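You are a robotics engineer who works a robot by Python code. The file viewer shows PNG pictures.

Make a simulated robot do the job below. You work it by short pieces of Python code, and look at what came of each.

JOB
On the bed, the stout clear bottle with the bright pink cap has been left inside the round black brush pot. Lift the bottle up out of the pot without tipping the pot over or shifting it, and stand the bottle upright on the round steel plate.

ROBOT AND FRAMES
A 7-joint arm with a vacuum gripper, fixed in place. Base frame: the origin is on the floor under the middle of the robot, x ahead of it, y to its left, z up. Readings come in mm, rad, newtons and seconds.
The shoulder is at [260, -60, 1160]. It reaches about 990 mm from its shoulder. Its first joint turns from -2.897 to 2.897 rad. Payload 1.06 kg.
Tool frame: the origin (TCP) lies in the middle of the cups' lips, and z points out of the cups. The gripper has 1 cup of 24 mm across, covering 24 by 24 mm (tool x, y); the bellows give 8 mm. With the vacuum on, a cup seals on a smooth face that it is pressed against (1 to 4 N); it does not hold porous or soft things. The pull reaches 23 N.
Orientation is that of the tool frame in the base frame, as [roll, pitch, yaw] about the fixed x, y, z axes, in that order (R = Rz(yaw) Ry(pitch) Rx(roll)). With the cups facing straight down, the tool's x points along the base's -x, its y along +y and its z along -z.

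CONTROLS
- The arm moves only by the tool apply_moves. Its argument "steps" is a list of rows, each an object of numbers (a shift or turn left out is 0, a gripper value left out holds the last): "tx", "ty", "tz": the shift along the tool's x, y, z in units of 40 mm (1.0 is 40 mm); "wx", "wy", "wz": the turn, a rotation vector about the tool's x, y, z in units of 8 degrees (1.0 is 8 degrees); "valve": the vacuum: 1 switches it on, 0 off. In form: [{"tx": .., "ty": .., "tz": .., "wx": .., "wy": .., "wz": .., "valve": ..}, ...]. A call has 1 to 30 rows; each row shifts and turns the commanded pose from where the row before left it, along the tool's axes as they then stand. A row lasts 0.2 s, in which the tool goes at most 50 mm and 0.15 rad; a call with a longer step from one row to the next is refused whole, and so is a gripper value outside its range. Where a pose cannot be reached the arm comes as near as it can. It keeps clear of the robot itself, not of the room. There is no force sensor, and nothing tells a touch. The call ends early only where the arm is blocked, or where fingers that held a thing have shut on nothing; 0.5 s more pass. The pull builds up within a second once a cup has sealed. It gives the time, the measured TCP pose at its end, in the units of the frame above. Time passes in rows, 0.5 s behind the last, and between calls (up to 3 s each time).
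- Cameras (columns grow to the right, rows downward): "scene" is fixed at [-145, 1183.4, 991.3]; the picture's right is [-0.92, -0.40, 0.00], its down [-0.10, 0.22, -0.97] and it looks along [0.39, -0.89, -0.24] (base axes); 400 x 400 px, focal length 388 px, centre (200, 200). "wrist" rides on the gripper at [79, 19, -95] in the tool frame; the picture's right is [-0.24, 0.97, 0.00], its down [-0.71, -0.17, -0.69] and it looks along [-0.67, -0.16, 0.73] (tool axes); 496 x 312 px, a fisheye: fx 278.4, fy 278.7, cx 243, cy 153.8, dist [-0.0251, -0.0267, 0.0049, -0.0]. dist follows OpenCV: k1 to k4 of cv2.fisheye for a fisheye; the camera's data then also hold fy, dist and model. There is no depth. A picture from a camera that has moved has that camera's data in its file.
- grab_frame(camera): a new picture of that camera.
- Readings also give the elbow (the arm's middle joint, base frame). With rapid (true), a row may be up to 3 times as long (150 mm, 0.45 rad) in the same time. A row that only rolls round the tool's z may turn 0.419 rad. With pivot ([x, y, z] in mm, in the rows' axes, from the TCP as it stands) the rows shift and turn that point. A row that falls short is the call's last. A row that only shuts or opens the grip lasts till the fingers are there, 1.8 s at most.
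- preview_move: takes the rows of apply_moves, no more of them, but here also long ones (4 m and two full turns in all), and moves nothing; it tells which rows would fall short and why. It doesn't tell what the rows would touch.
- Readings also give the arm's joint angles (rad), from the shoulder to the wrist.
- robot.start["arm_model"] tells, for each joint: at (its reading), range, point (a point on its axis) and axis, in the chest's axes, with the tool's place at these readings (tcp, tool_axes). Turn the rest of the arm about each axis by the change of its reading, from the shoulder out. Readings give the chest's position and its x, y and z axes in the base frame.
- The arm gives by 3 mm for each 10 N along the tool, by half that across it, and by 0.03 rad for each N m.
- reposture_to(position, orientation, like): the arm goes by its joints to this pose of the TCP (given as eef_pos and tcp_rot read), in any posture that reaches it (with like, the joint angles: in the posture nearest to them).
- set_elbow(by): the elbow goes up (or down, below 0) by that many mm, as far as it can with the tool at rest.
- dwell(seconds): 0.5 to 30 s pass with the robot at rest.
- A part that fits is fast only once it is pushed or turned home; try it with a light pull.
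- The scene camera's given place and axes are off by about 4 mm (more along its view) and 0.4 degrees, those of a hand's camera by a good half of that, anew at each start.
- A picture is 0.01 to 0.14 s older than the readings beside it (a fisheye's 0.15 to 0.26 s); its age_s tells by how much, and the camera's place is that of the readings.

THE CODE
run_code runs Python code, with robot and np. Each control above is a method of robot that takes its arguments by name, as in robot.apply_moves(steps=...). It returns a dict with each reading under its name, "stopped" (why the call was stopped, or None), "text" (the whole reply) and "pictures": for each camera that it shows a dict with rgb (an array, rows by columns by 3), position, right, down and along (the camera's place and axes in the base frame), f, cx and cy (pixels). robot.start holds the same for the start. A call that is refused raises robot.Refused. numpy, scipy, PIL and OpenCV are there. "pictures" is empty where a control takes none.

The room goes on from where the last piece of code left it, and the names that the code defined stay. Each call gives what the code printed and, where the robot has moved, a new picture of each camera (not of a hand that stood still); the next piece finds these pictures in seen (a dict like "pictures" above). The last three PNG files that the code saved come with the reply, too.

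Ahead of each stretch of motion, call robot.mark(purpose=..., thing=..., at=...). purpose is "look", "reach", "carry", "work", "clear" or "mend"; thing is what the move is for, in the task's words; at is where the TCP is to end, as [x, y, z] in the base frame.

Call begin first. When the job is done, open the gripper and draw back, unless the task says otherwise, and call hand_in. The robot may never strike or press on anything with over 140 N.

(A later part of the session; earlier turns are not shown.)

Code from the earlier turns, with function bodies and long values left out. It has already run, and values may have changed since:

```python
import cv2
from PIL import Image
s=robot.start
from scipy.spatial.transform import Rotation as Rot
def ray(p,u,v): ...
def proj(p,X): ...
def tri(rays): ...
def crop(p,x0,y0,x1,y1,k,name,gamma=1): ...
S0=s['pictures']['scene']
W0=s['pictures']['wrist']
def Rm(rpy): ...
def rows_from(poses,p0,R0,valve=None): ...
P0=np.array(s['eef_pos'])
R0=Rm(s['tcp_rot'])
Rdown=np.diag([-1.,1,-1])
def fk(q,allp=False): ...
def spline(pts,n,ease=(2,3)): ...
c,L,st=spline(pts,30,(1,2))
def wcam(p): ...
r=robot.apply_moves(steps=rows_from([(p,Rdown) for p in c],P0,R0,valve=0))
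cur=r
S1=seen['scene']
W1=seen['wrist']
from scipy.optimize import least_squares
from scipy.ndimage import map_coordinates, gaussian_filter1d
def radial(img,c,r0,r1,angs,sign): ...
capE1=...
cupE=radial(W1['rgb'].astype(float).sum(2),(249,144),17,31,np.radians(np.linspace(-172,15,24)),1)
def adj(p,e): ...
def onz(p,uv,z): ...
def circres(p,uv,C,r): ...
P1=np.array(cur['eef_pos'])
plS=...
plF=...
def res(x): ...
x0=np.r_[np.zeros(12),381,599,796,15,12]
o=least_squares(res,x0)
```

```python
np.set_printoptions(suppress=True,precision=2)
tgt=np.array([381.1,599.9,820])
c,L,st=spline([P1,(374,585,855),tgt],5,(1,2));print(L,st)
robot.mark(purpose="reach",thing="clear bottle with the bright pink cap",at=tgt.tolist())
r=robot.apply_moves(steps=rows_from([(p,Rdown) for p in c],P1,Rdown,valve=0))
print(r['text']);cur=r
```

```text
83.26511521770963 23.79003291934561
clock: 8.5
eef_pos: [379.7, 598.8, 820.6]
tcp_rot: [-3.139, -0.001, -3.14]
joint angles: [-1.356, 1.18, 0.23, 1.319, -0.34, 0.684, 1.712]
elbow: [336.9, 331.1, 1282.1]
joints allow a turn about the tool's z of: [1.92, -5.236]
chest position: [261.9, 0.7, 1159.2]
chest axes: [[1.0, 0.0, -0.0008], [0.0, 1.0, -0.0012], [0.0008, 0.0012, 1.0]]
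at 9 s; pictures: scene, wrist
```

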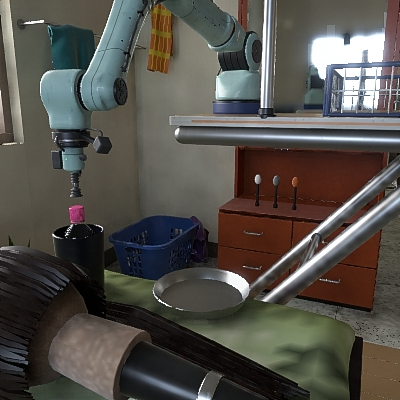

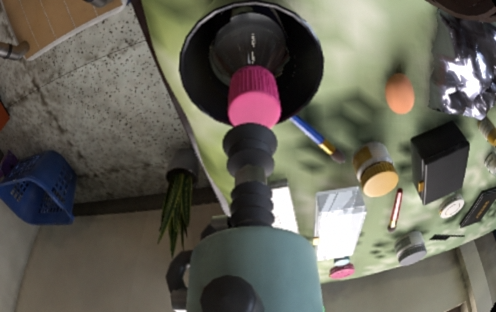

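```python
S2=seen['scene'];W2=seen['wrist'];P2=np.array(cur['eef_pos'])
print({k:v for k,v in W2.items() if k!='rgb'})
print(W0['position']-P0,W1['position']-P1,W2['position']-P2)
crop(W2,205,50,305,170,9,'a.png',.8)
crop(S2,55,170,100,235,16,'b.png',.8)
capE2=radial(W2['rgb'][...,0].astype(float)+W2['rgb'][...,1],(254,111),14,31,np.radians(np.linspace(-205,35,30)),-1)
plW=np.array([(125,490),(180,375),(300,255),(420,185),(550,150),(680,138),(810,160),(930,215),(1020,320),(1065,450),(1050,590),(980,725),(870,830),(720,900),(550,928),(400,915),(280,865)])/10+[244.5,69.5]
plWF=np.array([(175,500),(205,395),(860,235),(950,340),(978,450),(945,580),(860,700),(730,780),(550,818),(400,800),(700,170)])/10+[244.5,69.5]
def res2(x):
    ew,es,C,r=x[:6],x[6:12],x[12:15],x[15]
    w0,w2,sc=adj(W0,ew),adj(W2,ew),adj(S0,es)
    return np.concatenate([res(x[:17]),circres(w2,capE2,C,r)/.7,circres(w0,plW,x[17:20],x[20]),circres(sc,plS,x[17:20],x[20])/1.5,
       circres(w0,plWF,np.r_[x[17:19],x[21]],x[22]),circres(sc,plF,np.r_[x[17:19],x[21]],x[22])/1.5])
o2=least_squares(res2,np.r_[o.x,131,546,642,95,622,80],loss='soft_l1');print(o2.x,o2.cost)
ew=o2.x[:6];es=o2.x[6:12]
for w,E,P in((W1,capE1,P1),(W2,capE2,P2)):
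    f=least_squares(lambda C:circres(adj(w,ew),E,C,o2.x[15]),o2.x[12:15]);print(f.x,f.x-P,np.abs(f.fun).max())
print(proj(adj(S0,es),[P2,o2.x[12:15]]))
```

```text
{'position': array([300.5, 617.4, 915.7]), 'right': array([ 0.24,  0.97, -0.  ]), 'down': array([ 0.71, -0.17,  0.68]), 'along': array([ 0.66, -0.16, -0.73]), 'f': 278.4, 'cx': 243.0, 'cy': 153.8, 'fy': 278.7, 'dist': array([-0.03, -0.03,  0.  , -0.  ]), 'model': 'fisheye', 'age_s': 0.188}
[-81.   18.9  95. ] [-80.   18.3  95.9] [-79.2  18.6  95.1]
[ -3.17  -1.9    1.46   0.15   0.17   0.39  -1.92   3.62   2.58  -0.11
   0.3    0.11 381.74 601.41 793.91  14.21  12.53 130.45 547.44 648.41
  95.01 627.87  80.98] 51.09499728848107
[381.11 601.18 795.2 ] [ 18.71  40.48 -95.2 ] 0.7836727377676989
[381.88 601.76 793.04] [  2.18   2.96 -27.56] 6.295660703808895
[[ 76.4  193.96]
 [ 75.63 207.17]]
at 9 s; pictures: a.png, b.png
```

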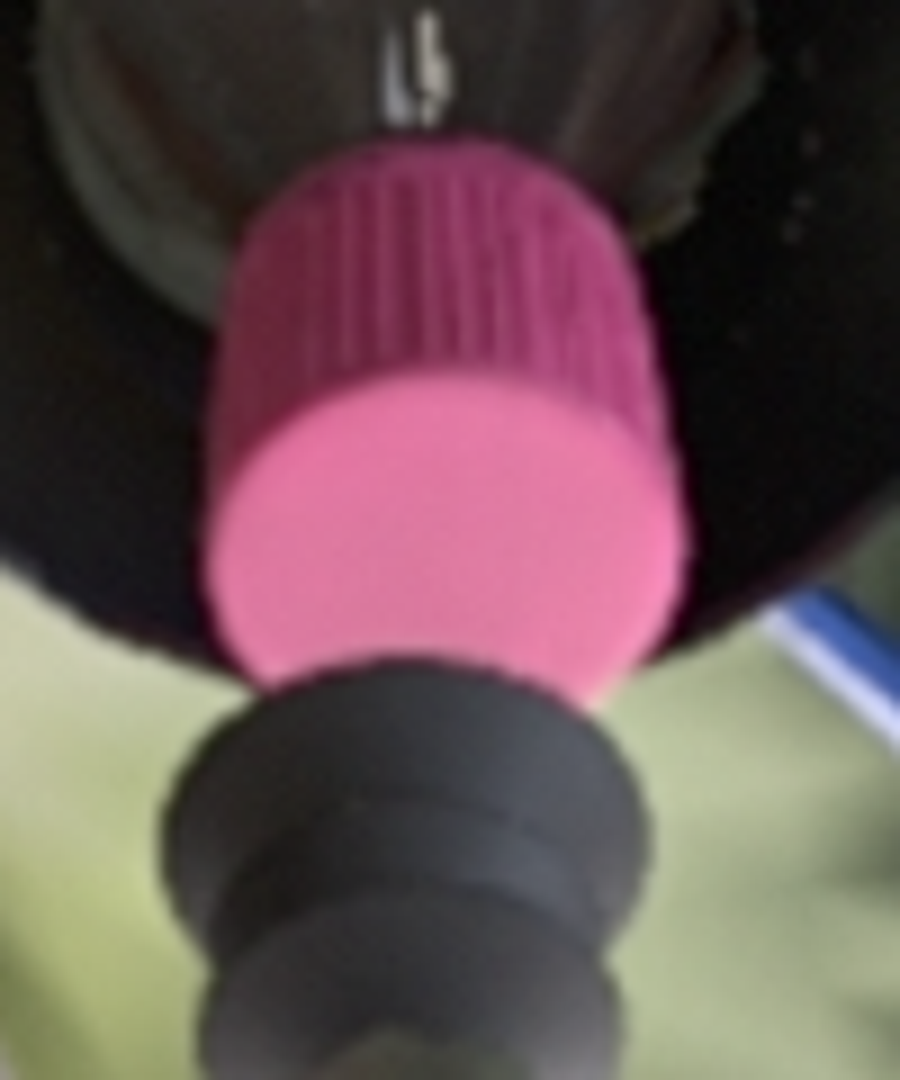

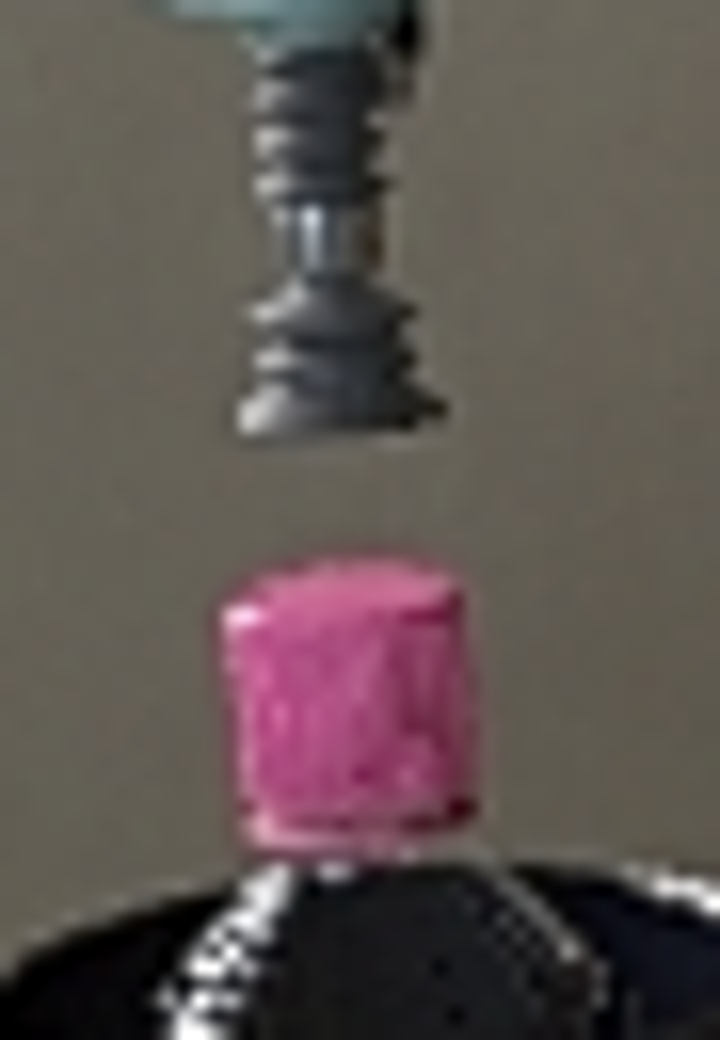

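```python
capE2=radial(W2['rgb'][...,0].astype(float)+W2['rgb'][...,1],(254,111),14,31,np.radians(np.linspace(-200,18,30)),-1)
R1=Rm([-3.14,-.001,-3.14])
def wfix(P,e,rv=np.zeros(3)):
    w=dict(W2);w['position']=np.array([-79.,19,95])
    for k in('right','down','along'): w[k]=(W0[k]+W1[k]+W2[k])/3
    w=adj(w,e);R=Rot.from_rotvec(np.radians(rv)).as_matrix()
    for k in('right','down','along','position'): w[k]=R@w[k]
    w['position']=w['position']+P
    return w
def res3(x):
    ew,es,C,r=x[:6],x[6:12],x[12:15],x[15]
    d=x[23:32].reshape(3,3);rv=x[32:41].reshape(3,3);Q=np.array([P0,P1,P2])+d
    w0,w1,w2=[wfix(Q[i],ew,rv[i]) for i in range(3)];sc=adj(S0,es)
    R=[ew[:3]/2,ew[3:]/.25,es[:3]/4,es[3:]/.4,d.ravel()/.8,rv.ravel()/.12]
    R+=[circres(w1,capE1,C,r)/.7,circres(w2,capE2,C,r)/.7,circres(w2,cupE,Q[2],x[16])/.7,[(x[16]-12)/.3]]
    R+=[circres(w0,plW,x[17:20],x[20]),circres(sc,plS,x[17:20],x[20])/1.5,circres(w0,plWF,np.r_[x[17:19],x[21]],x[22]),circres(sc,plF,np.r_[x[17:19],x[21]],x[22])/1.5]
    R+=[(proj(sc,C)[0]-[76.1,206.5])/.3,(proj(w0,C)[0]-[343.3,250.5])/.7,(proj(sc,Q[1])[0]-[93.3,158.4])/.4,(proj(sc,Q[0])[0]-[359.0,122])/.5,(proj(sc,Q[2])[0]-[75.9,195.5])/.3]
    return np.concatenate(R)
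o3=least_squares(res3,np.r_[o2.x,np.zeros(18)],loss='soft_l1');x=o3.x
print(x,o3.cost);print(o3.fun[-10:]);print('cap rel',x[12:15]-P2-x[29:32])
ew,es=x[:6],x[6:12];SC=adj(S0,es)
w2=wfix(P2+x[29:32],ew,x[38:41]);w1=wfix(P1+x[26:29],ew,x[35:38]);w0=wfix(P0+x[23:26],ew,x[32:35])
print(circres(w2,capE2,x[12:15],x[15]));print(circres(w2,cupE,P2+x[29:32],x[16]))
potW=np.array([(75,420),(140,190),(330,20),(780,10),(960,180),(1037,400),(940,660),(740,805),(520,845),(300,785),(130,610)])/9+[229.5,-.5]
potS=np.array([(118,445),(200,375),(500,338),(600,350),(638,385),(560,450),(340,492),(190,487)])/10+[39.5,189.5]
f=least_squares(lambda y:np.r_[circres(w1,potW,y[:3],y[3]),circres(SC,potS,y[:3],y[3])/2],[381,600,750,48]);pot=f.x;print('pot rim',pot)
potB=np.array([(197,245),(260,170),(340,128),(420,120),(490,148)])/10+[294.5,169.5]
f=least_squares(lambda y:circres(w0,potB,np.r_[pot[:2],y[0]],pot[3]),[620]);print('pot base z',f.x,f.fun)
```

```text
[ -2.85  -2.73   0.2    0.13  -0.05   0.34  -0.76   1.27   2.62  -0.13
   0.06   0.03 379.78 600.65 798.45  13.75  12.37 132.27 545.88 650.5
  94.7  630.22  80.57   0.08   0.27  -0.12  -0.46   0.39  -0.14   0.39
  -1.14   0.17   0.03  -0.01   0.05   0.01   0.01   0.01  -0.    -0.02
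   0.  ] 47.09345691889186
[-0.43  0.3   0.85 -0.07 -0.21  0.42 -0.02 -0.28  0.51 -0.62]
cap rel [ -0.31   2.99 -22.31]
[-0.5  -0.7  -0.08  0.05  0.66 -0.27 -0.05 -0.02  0.07  0.08 -0.23 -0.04
  0.24  0.05 -0.17 -0.21 -0.29 -0.4  -0.32 -0.8  -0.86  7.55  5.83  3.16
  1.95  0.38 -0.26 -0.91 -0.94 -1.17]
[ 0.75 -0.11  0.4   0.16 -0.35 -0.08  0.1   0.01 -0.37 -0.14  0.14  0.2
 -0.28 -0.25 -0.18  0.06 -0.03  0.27  0.22  0.06  0.23  0.62  0.22 -3.72]
pot rim [378.7  600.12 748.71  49.44]
pot base z [635.02] [-1.23 -0.29  0.9   0.56 -1.12]
at 9 s; pictures: none, as the robot has not moved
```

```python
capE2=capE2[np.abs(circres(w2,capE2,x[12:15],x[15]))<1.5];cupE=cupE[:-1]
o3=least_squares(res3,x,loss='soft_l1');x=o3.x
print(x,o3.cost);print(o3.fun[-10:]);rel=x[12:15]-P2-x[29:32];print('cap rel',rel)
A=np.zeros((3,41));A[:,12:15]=np.eye(3);A[:,29:32]=-np.eye(3)
print(np.sqrt(np.diag(A@np.linalg.inv(o3.jac.T@o3.jac)@A.T)))
ew,es=x[:6],x[6:12];SC=adj(S0,es)
```

```text
[ -3.    -2.62   0.27   0.08  -0.04   0.33  -0.81   1.29   2.64  -0.13
   0.08   0.03 379.75 600.56 798.25  13.73  12.48 132.22 545.62 650.32
  94.74 630.02  80.6    0.08   0.28  -0.09  -0.37   0.34  -0.23   0.31
  -1.01   0.23   0.03  -0.02   0.05   0.01   0.01   0.01  -0.01  -0.01
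   0.  ] 18.385721727670145
[-0.32  0.42  0.88 -0.11 -0.27  0.4  -0.05 -0.27  0.43 -0.86]
cap rel [ -0.25   2.77 -22.58]
[0.75 0.28 0.97]
at 9 s; pictures: none, as the robot has not moved
```

```python
off=[(-.1,2.0,-8),(-.1,2.7,-16),(-.1,2.7,-21),(-.1,2.7,-24.5),(-.1,2.7,-26.8)]
rows=rows_from([(P2+np.array(d),Rdown) for d in off],P2,Rdown,valve=0)
rows[-1]['valve']=1
rows+=[dict(valve=1)]*2
robot.mark(purpose="reach",thing="clear bottle with the bright pink cap",at=(P2+off[-1]).tolist())
r=robot.apply_moves(steps=rows);print(r['text']);cur=r
```

```text
clock: 10.0
eef_pos: [377.9, 602.3, 794.4]
tcp_rot: [-3.139, -0.001, -3.14]
joint angles: [-1.363, 1.239, 0.227, 1.271, -0.347, 0.672, 1.712]
elbow: [337.4, 337.9, 1258.6]
joints allow a turn about the tool's z of: [1.92, -5.236]
chest position: [260.5, -0.7, 1159.8]
chest axes: [[1.0, 0.0, -0.0006], [0.0, 1.0, -0.0005], [0.0006, 0.0005, 1.0]]
at 10 s; pictures: scene, wrist
```

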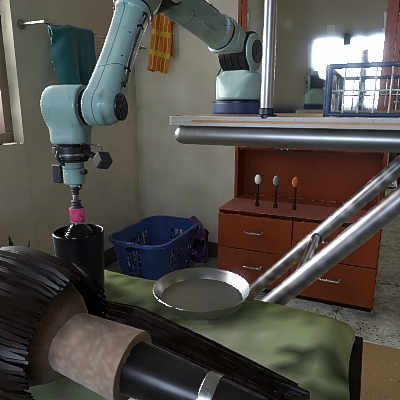

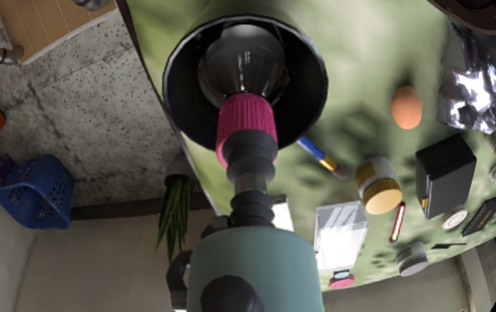

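```python
S3=seen['scene'];W3=seen['wrist'];P3=np.array(cur['eef_pos'])
crop(W3,200,80,300,200,9,'a.png',.8)
crop(S3,55,170,100,235,16,'b.png',.8)
print(cur.keys())
```

```text
dict_keys(['stopped', 'text', 'clock', 'eef_pos', 'tcp_rot', 'joint angles', 'elbow', "joints allow a turn about the tool's z of", 'chest position', 'chest axes', 'pictures'])
at 10 s; pictures: a.png, b.png
```

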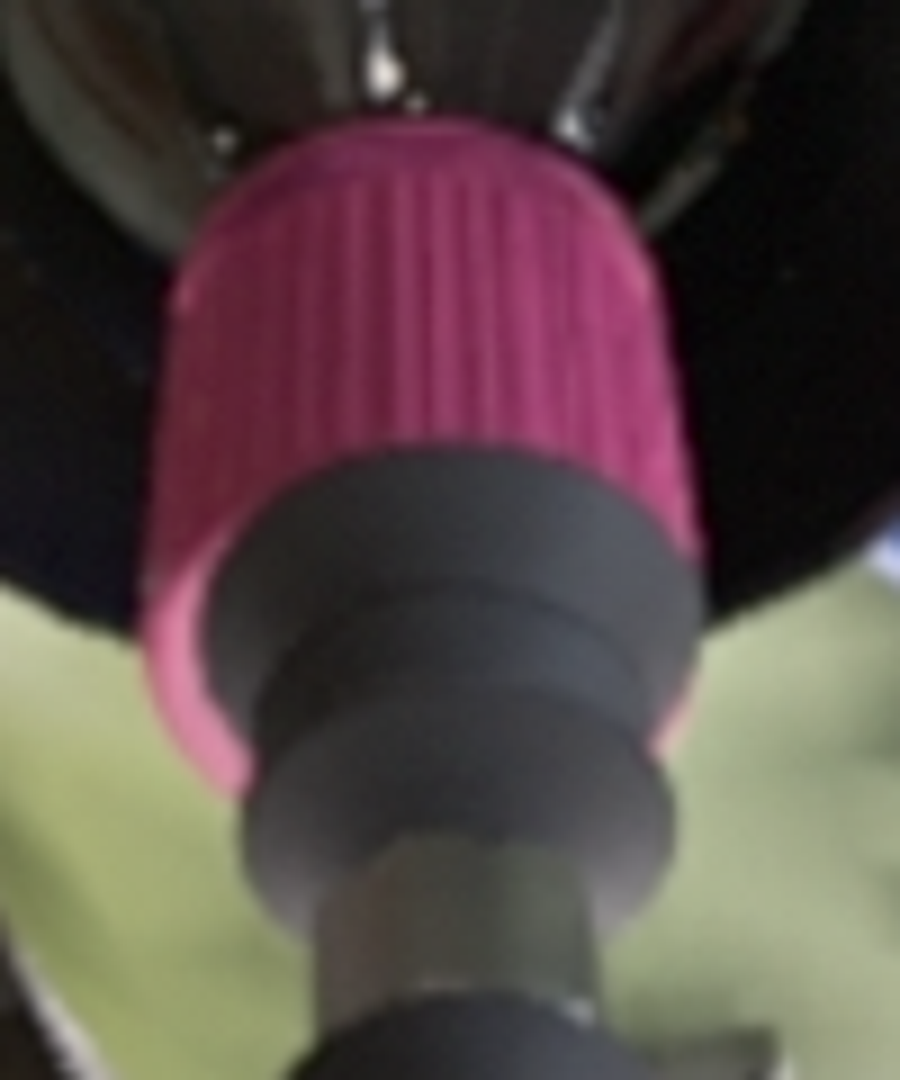

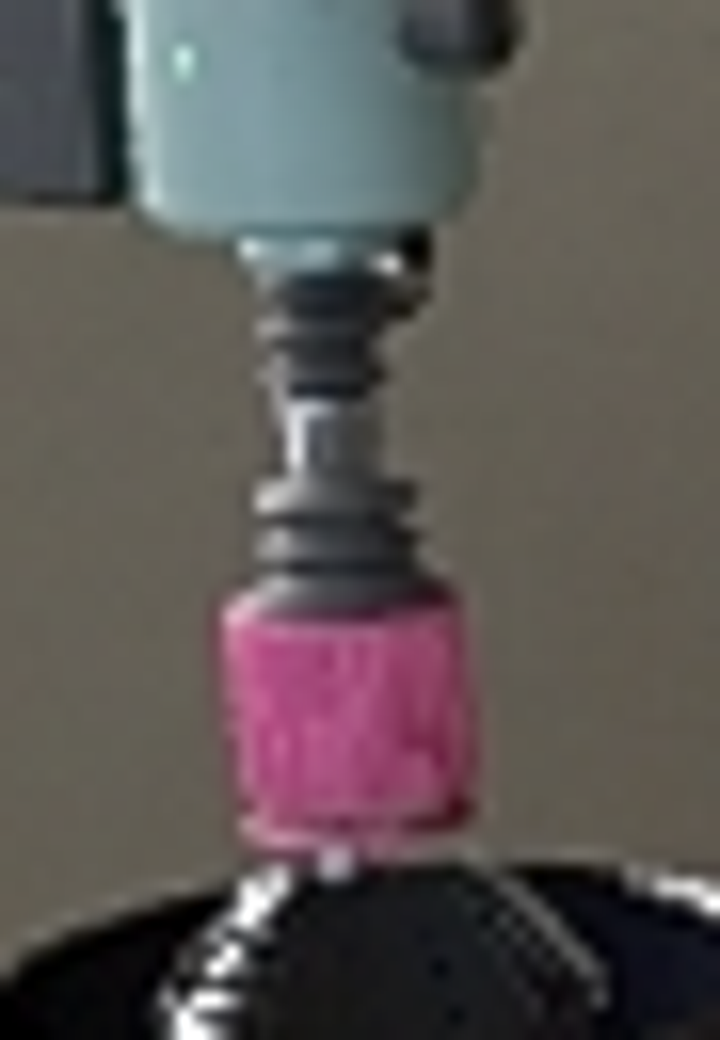

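```python
off=[(0,0,0),(0,0,4),(0,0,12),(0,0,22)]
robot.mark(purpose="carry",thing="clear bottle with the bright pink cap",at=(P3+off[-1]).tolist())
r=robot.apply_moves(steps=rows_from([(P3+np.array(d),Rdown) for d in off],P3,Rdown,valve=1));print(r['text']);cur=r
S4=robot.grab_frame(camera='scene')['pictures']['scene'];W4=robot.grab_frame(camera='wrist')['pictures']['wrist'];P4=np.array(cur['eef_pos'])
crop(W4,200,80,300,200,9,'a.png',.8)
crop(S4,45,160,110,250,12,'b.png',.8)
```

```text
clock: 11.7
eef_pos: [378.1, 602.9, 815.8]
tcp_rot: [-3.137, -0.003, -3.14]
joint angles: [-1.36, 1.201, 0.23, 1.288, -0.337, 0.695, 1.707]
elbow: [334.0, 334.3, 1275.8]
joints allow a turn about the tool's z of: [1.92, -5.236]
chest position: [260.6, -0.4, 1159.7]
chest axes: [[1.0, 0.0, -0.0007], [0.0, 1.0, -0.0007], [0.0007, 0.0007, 1.0]]
at 12 s; pictures: scene, wrist, a.png, b.png
```

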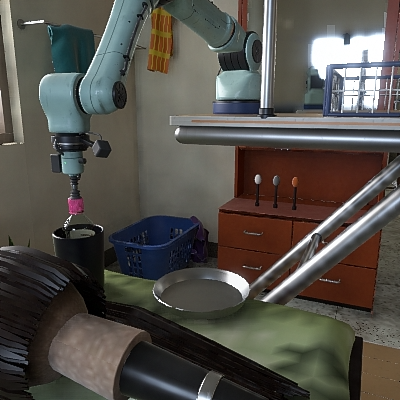

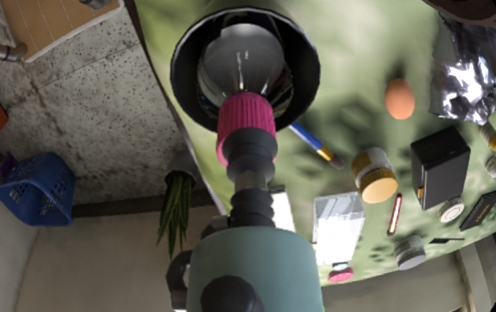

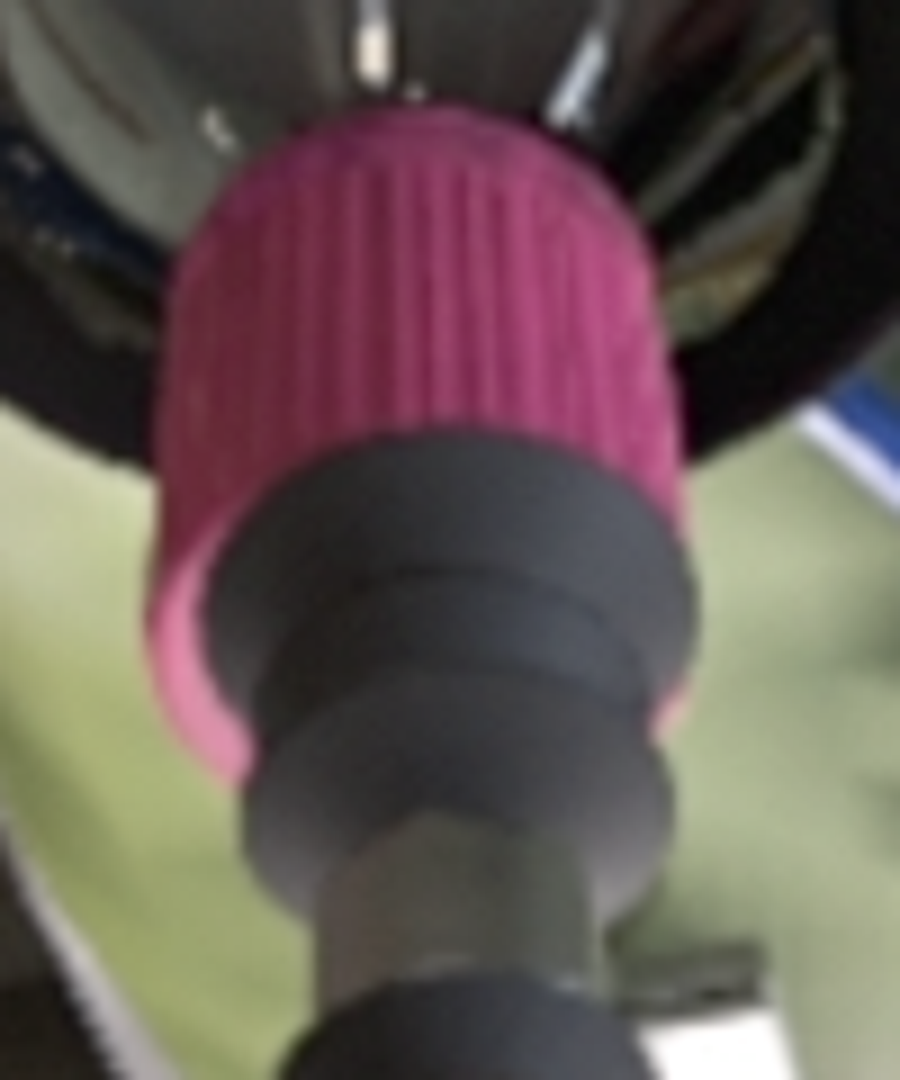

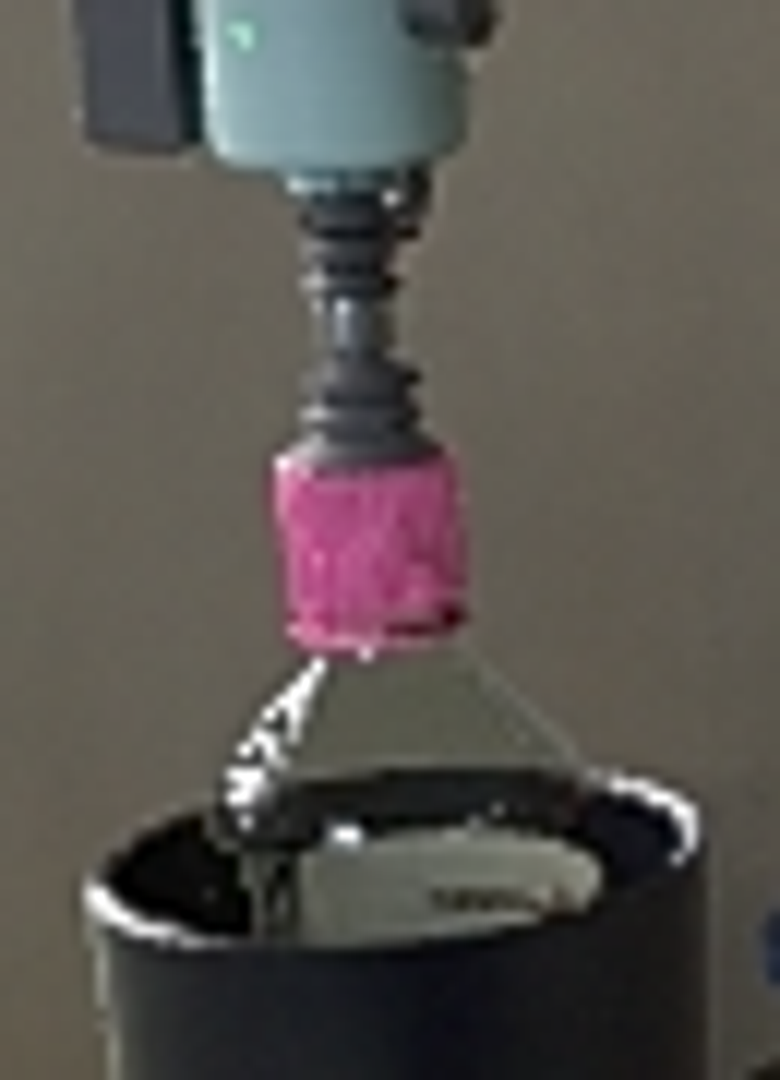

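```python
a,b=P4[:2]
pts=[P4,(a,b,850),(a,b,885),(a,b,915),(a-2,b,935),(a-18,b-4,958),(320,590,964),(260,576,947),(190,560,910),(143,549,866),(131,547,825)]
c,L,st=spline(pts,23,(2,3));print(L,st);print(c)
rows=rows_from([(p,Rdown) for p in c],P4,Rdown,valve=1)
pv=robot.preview_move(steps=rows+[dict(tz=.5),dict(tz=.5),dict(tz=-1),dict(tz=-1),dict(tz=-1)]);print(pv['text'])
if 'every row' in pv['text']:
    robot.mark(purpose="carry",thing="clear bottle with the bright pink cap",at=[131,547,825])
    r=robot.apply_moves(steps=rows);print(r['text']);cur=r
```

```text
444.6068179174654 21.688137459388557
[[378.1  602.9  823.03]
 [378.1  602.89 837.49]
 [378.09 602.92 859.18]
 [378.09 602.92 880.86]
 [378.15 602.81 902.55]
 [377.82 603.06 924.23]
 [371.97 601.92 944.86]
 [357.11 598.19 959.81]
 [336.68 593.63 964.79]
 [315.57 589.01 963.42]
 [294.85 584.25 959.17]
 [274.69 579.47 952.78]
 [255.03 574.84 944.88]
 [235.77 570.43 935.95]
 [216.94 566.17 926.08]
 [198.56 561.98 915.36]
 [180.66 557.8  903.85]
 [163.71 553.77 890.95]
 [149.02 550.33 875.43]
 [138.8  548.16 856.52]
 [134.27 547.4  840.93]
 [132.03 547.12 830.32]
 [131.   547.   825.  ]]
every row is in reach
clock: 16.8
eef_pos: [131.2, 546.2, 823.8]
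tcp_rot: [-3.141, -0.003, 3.141]
joint angles: [-1.772, 1.086, 0.171, 1.539, -0.298, 0.539, 2.108]
elbow: [177.1, 313.0, 1318.0]
joints allow a turn about the tool's z of: [0.698, -5.76]
chest position: [260.4, -0.5, 1159.8]
chest axes: [[1.0, 0.0, -0.0005], [0.0, 1.0, -0.0006], [0.0005, 0.0006, 1.0]]
at 17 s; pictures: scene, wrist
```

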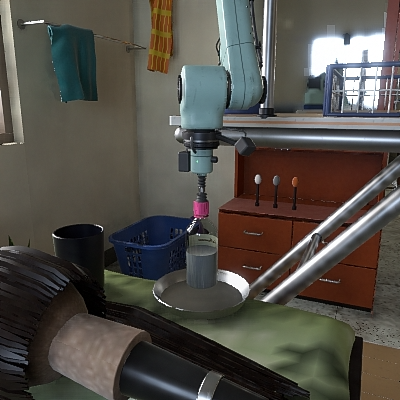

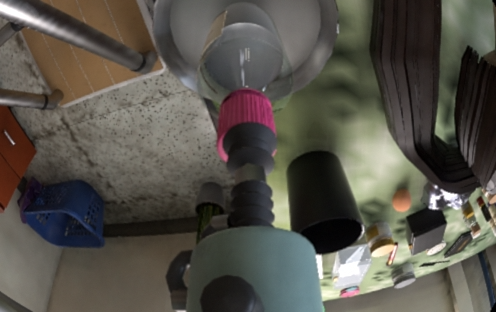

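```python
S5=seen['scene'];W5=seen['wrist'];P5=np.array(cur['eef_pos'])
crop(S5,145,185,260,325,8,'a.png',.7)
crop(W5,140,0,350,170,5,'b.png',.8)
def circ(C,r,n=60):
    a=np.linspace(0,2*np.pi,n);return np.c_[C[0]+r*np.cos(a),C[1]+r*np.sin(a),np.full(n,C[2])]
im=np.array(Image.open('a.png'))
for C,r_,col in (((132,546,630),80.6,(255,0,0)),((132,546,650.3),94.7,(255,0,0)),((132,546,630),30,(0,255,0)),((132,546,662),30,(255,255,0)),((132,546,827),13.7,(255,255,0))):
    for u,v in (proj(SC,circ(C,r_))-[144.5,184.5])*8: cv2.circle(im,(int(u),int(v)),1,col,-1)
Image.fromarray(im).save('c.png')
```

```text
at 17 s; pictures: a.png, b.png, c.png
```

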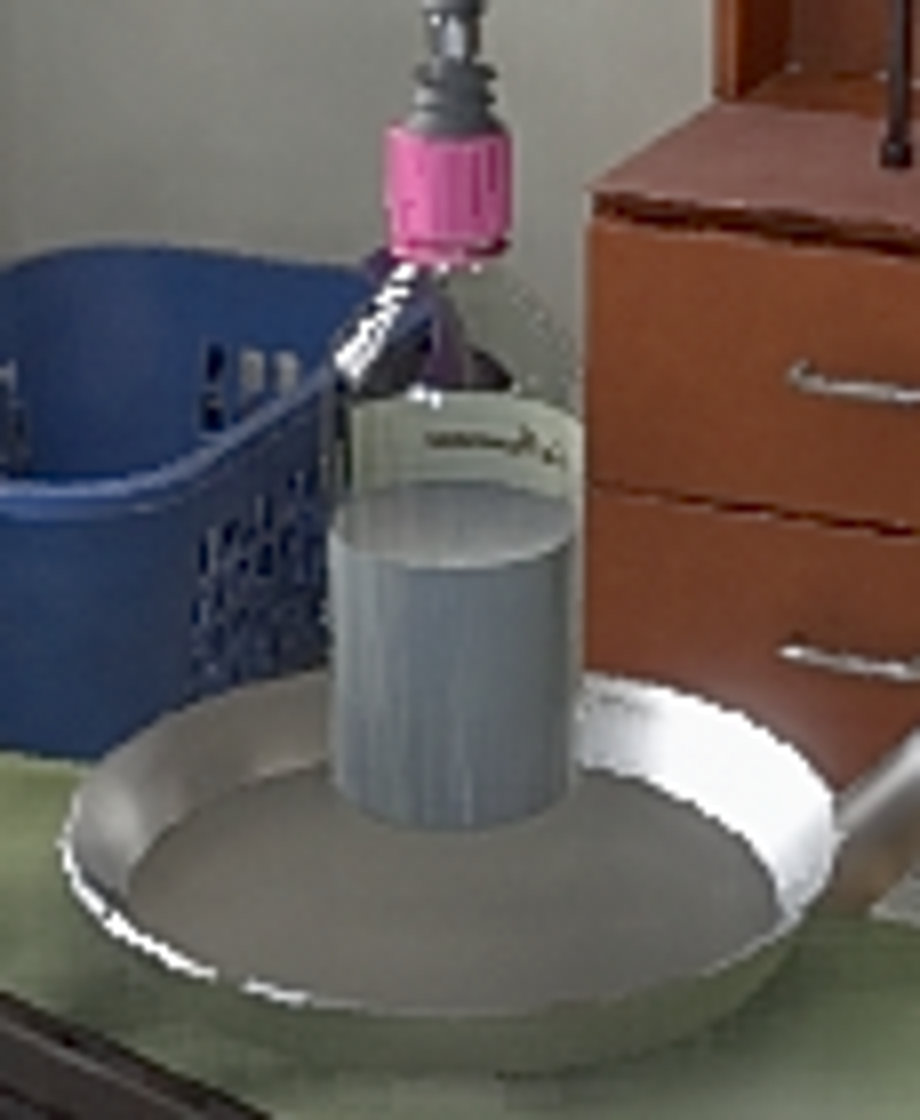

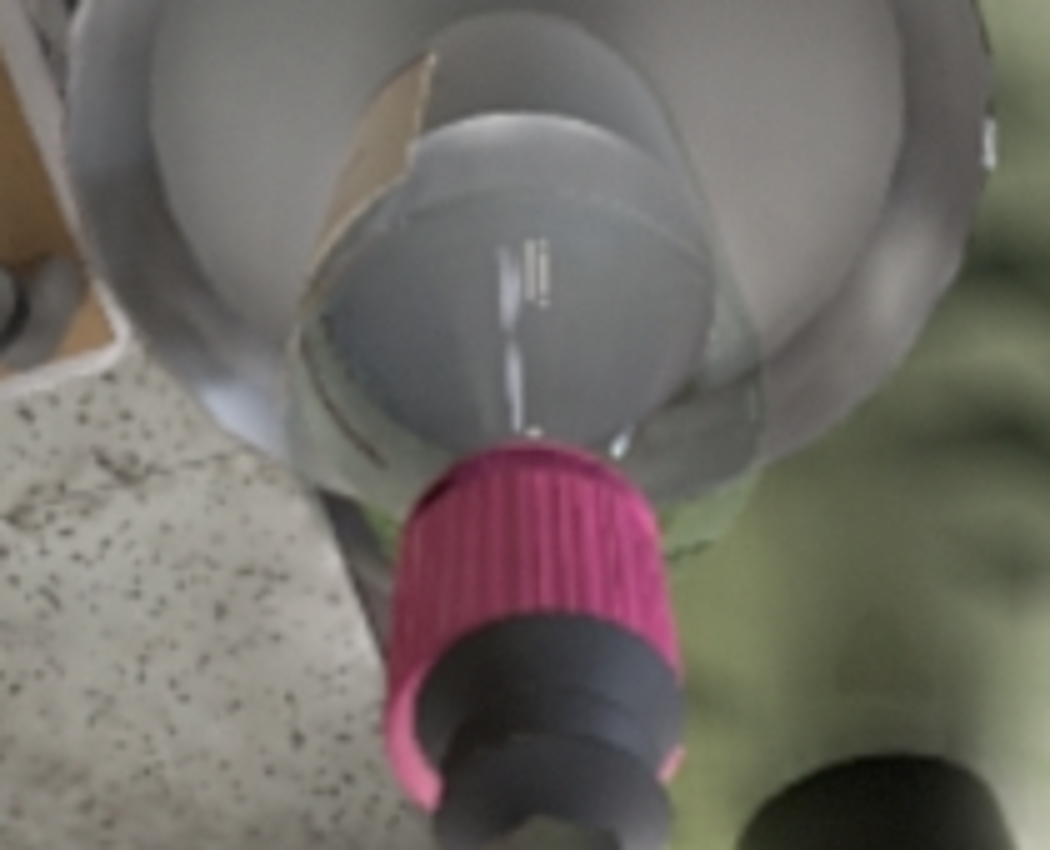

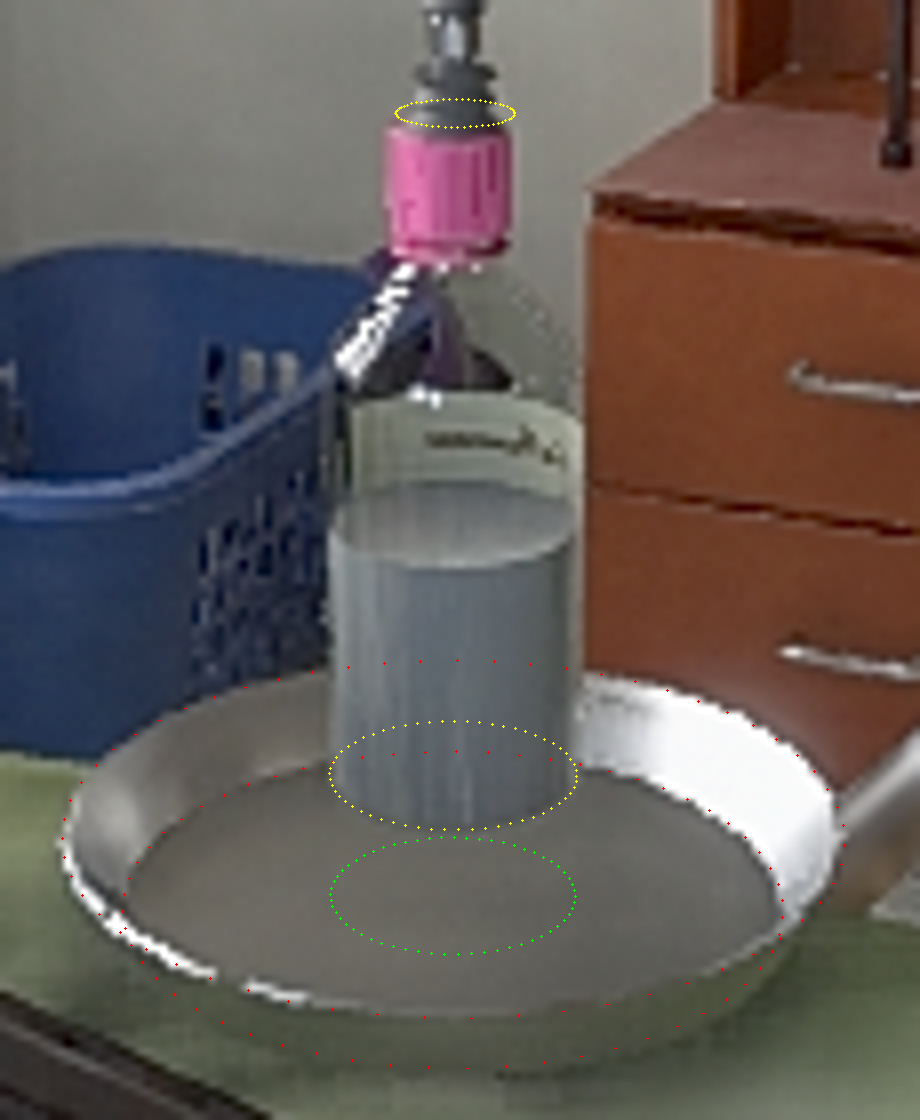

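```python
w5=wfix(P5,ew)
rim5=np.array([(75,20),(63,140),(85,260),(160,370),(270,458),(770,465),(880,380),(960,265),(995,130),(985,20)])/5+[139.5,-.5]
fl5=np.array([(158,20),(150,110),(170,205),(220,290),(280,340),(790,335),(850,260),(895,170),(903,90),(893,15)])/5+[139.5,-.5]
def rr(y):
    F=np.r_[y[:2],y[4]]
    return np.r_[circres(w5,rim5,y[:3],y[3]),circres(w5,fl5,F,y[5]),circres(SC,plS,y[:3],y[3])/1.5,circres(SC,plF,F,y[5])/1.5,circres(w0,plW,y[:3],y[3]),circres(w0,plWF,F,y[5])]
f=least_squares(rr,x[17:23]);print(f.x,np.abs(f.fun).max())
crop(S5,178,265,226,300,22,'a.png',.8)
```

```text
[130.31 545.5  651.06  94.12 631.04  79.87] 2.2675578294311594
at 17 s; pictures: a.png
```

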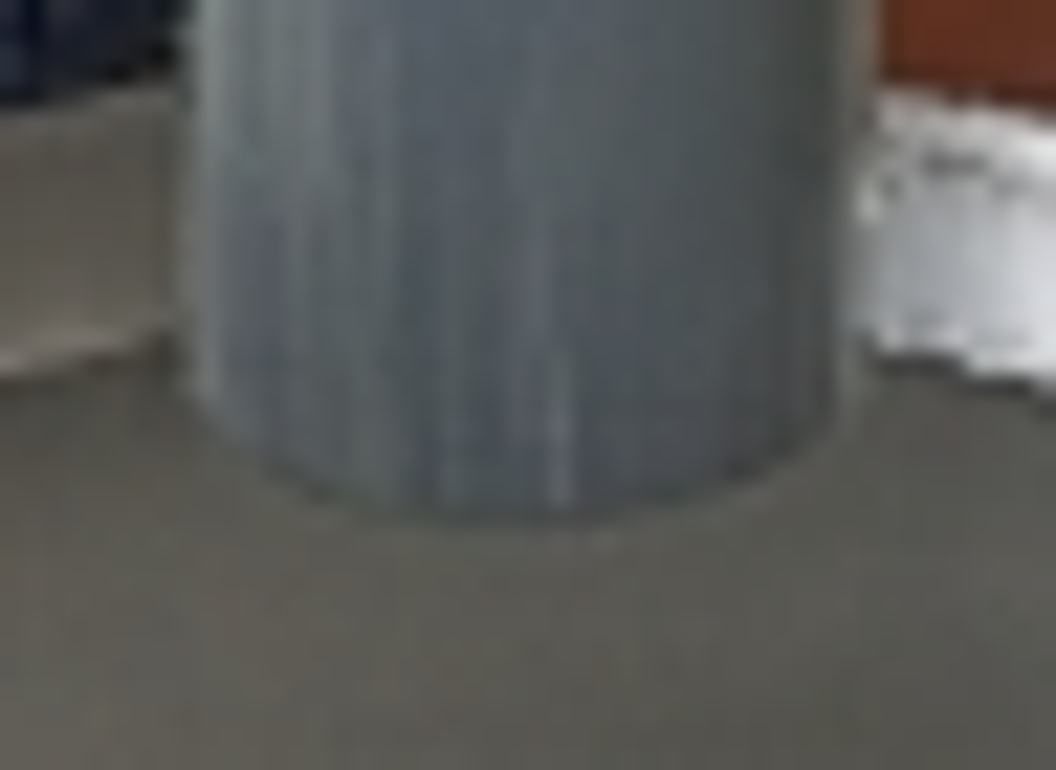

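```python
off=[(0,0,-8),(0,0,-18),(0,0,-25),(0,0,-29.5),(0,0,-32.5)]
robot.mark(purpose="carry",thing="clear bottle with the bright pink cap",at=(P5+off[-1]).tolist())
r=robot.apply_moves(steps=rows_from([(P5+np.array(d),Rdown) for d in off],P5,Rdown,valve=1));print(r['text']);cur=r
S6=robot.grab_frame(camera='scene')['pictures']['scene'];W6=robot.grab_frame(camera='wrist')['pictures']['wrist'];P6=np.array(cur['eef_pos'])
Image.fromarray(np.hstack([w['rgb'][70:210,205:295] for w in (W3,W5,W6)])).resize((1620,840),Image.BICUBIC).save('a.png')
crop(S6,145,185,260,325,8,'b.png',.7)
```

```text
clock: 18.3
eef_pos: [132.0, 546.3, 798.7]
tcp_rot: [3.137, -0.003, -3.14]
joint angles: [-1.78, 1.138, 0.161, 1.513, -0.3, 0.511, 2.11]
elbow: [170.1, 320.3, 1295.7]
joints allow a turn about the tool's z of: [0.698, -5.76]
chest position: [260.3, -1.1, 1159.8]
chest axes: [[1.0, 0.0, -0.0004], [0.0, 1.0, -0.0001], [0.0004, 0.0001, 1.0]]
at 18 s; pictures: scene, wrist, a.png, b.png
```

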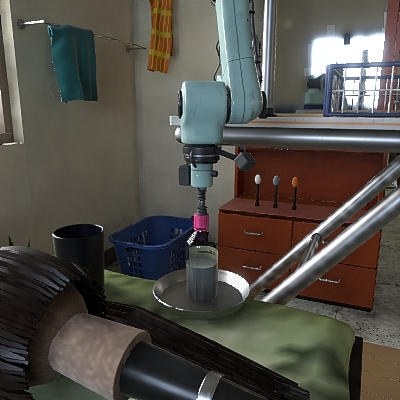

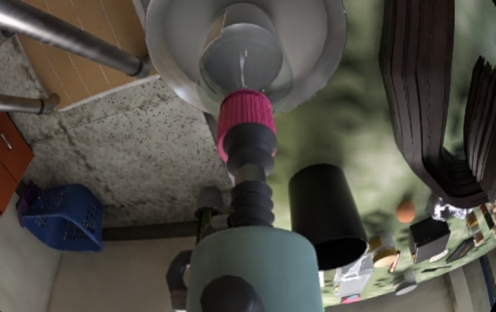

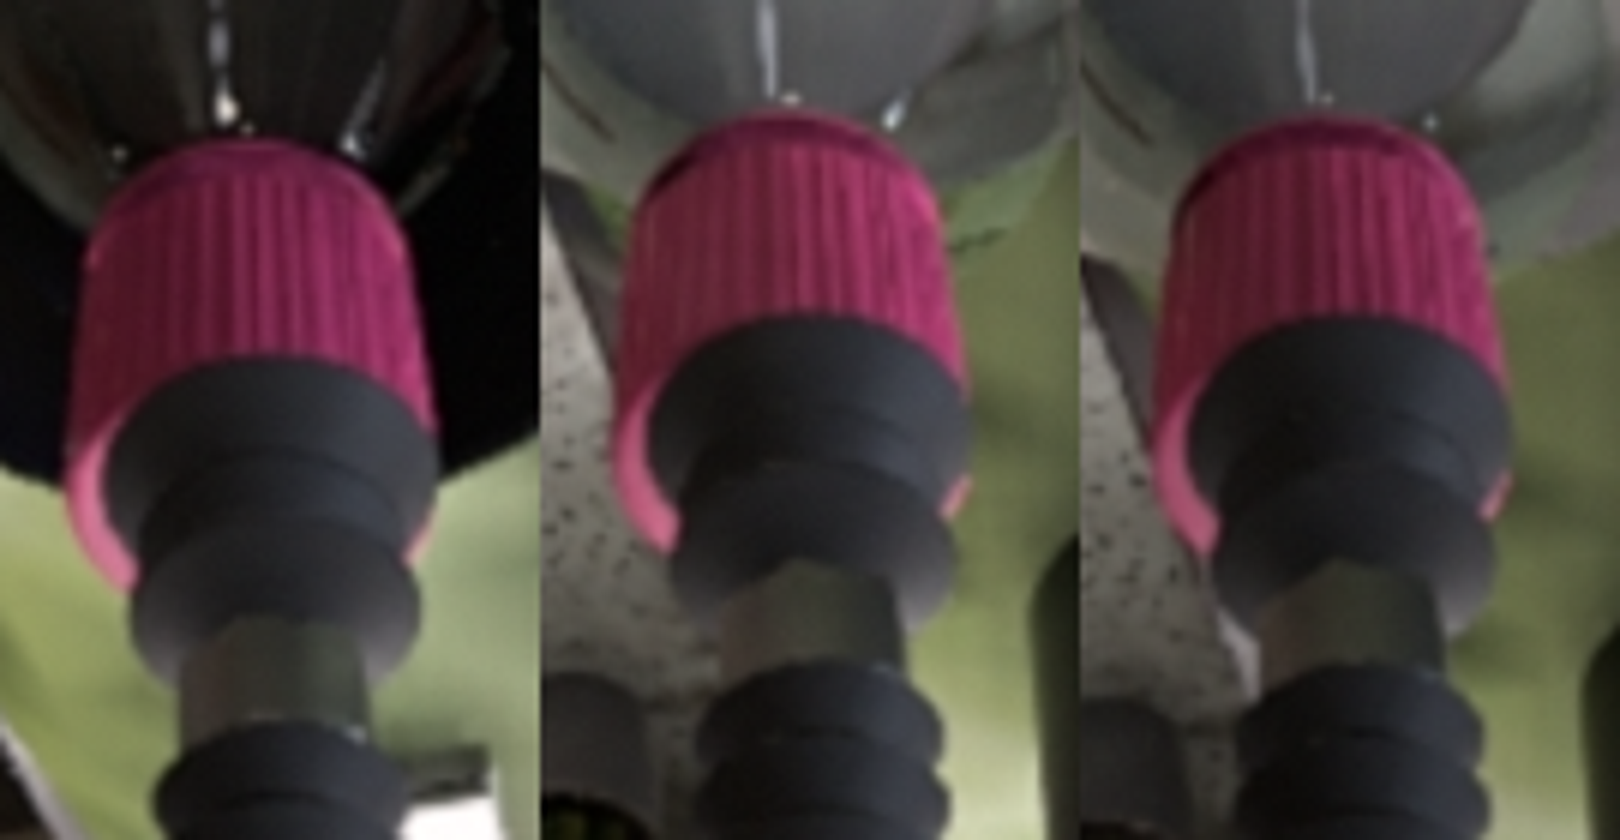

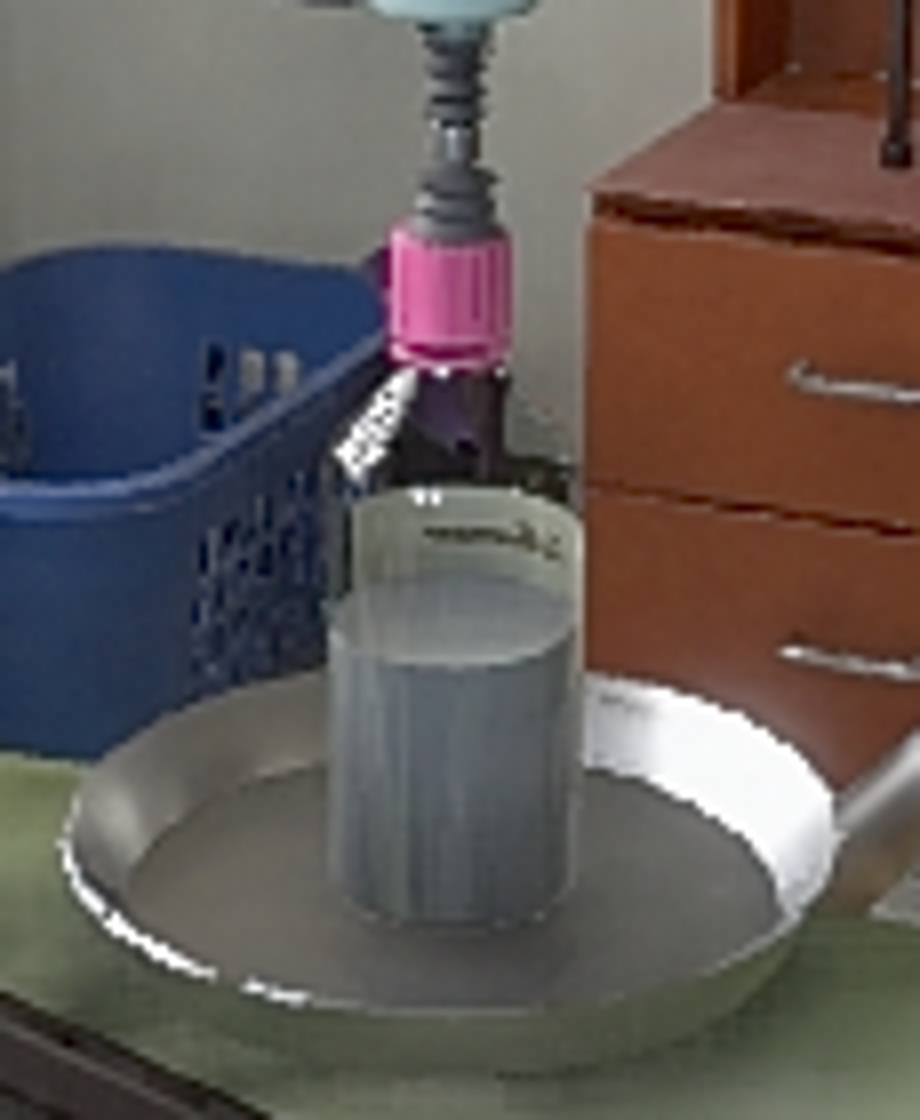

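```python
g=robot.grab_frame(camera='wrist');print(g['text']);W7=g['pictures']['wrist'];print(W7['position'],W6['position'],W5['position'])
S7=robot.grab_frame(camera='scene')['pictures']['scene']
print(cur['stopped'],fk(cur['joint angles'])[0],fk([-1.772, 1.086, 0.171, 1.539, -0.298, 0.539, 2.108])[0])
Image.fromarray(np.hstack([w['rgb'][70:210,205:295] for w in (W4,W5,W6,W7)])).resize((1800,700),Image.BICUBIC).save('a.png')
st_=np.mean([robot.grab_frame(camera='scene')['pictures']['scene']['rgb'].astype(float) for i in range(2)],0)
d=st_[280:315,175:230]-S0['rgb'][280:315,175:230]
Image.fromarray(np.vstack([np.clip((st_[280:315,175:230]-40)*3,0,255),np.clip(128+d*8,0,255)]).astype(np.uint8)).resize((990,1260),Image.BICUBIC).save('b.png')
print(robot.preview_move(steps=[dict(tz=.1),dict(tz=.2),dict(tz=.5)])['text'])
```

```text
taken
[ 52.7 564.7 894.5] [ 52.7 564.7 894.5] [ 53.8 564.3 919.3]
None [129.16 547.13 799.72] [129.96 547.27 825.95]
every row is in reach
at 18 s; pictures: scene, wrist, a.png, b.png
```

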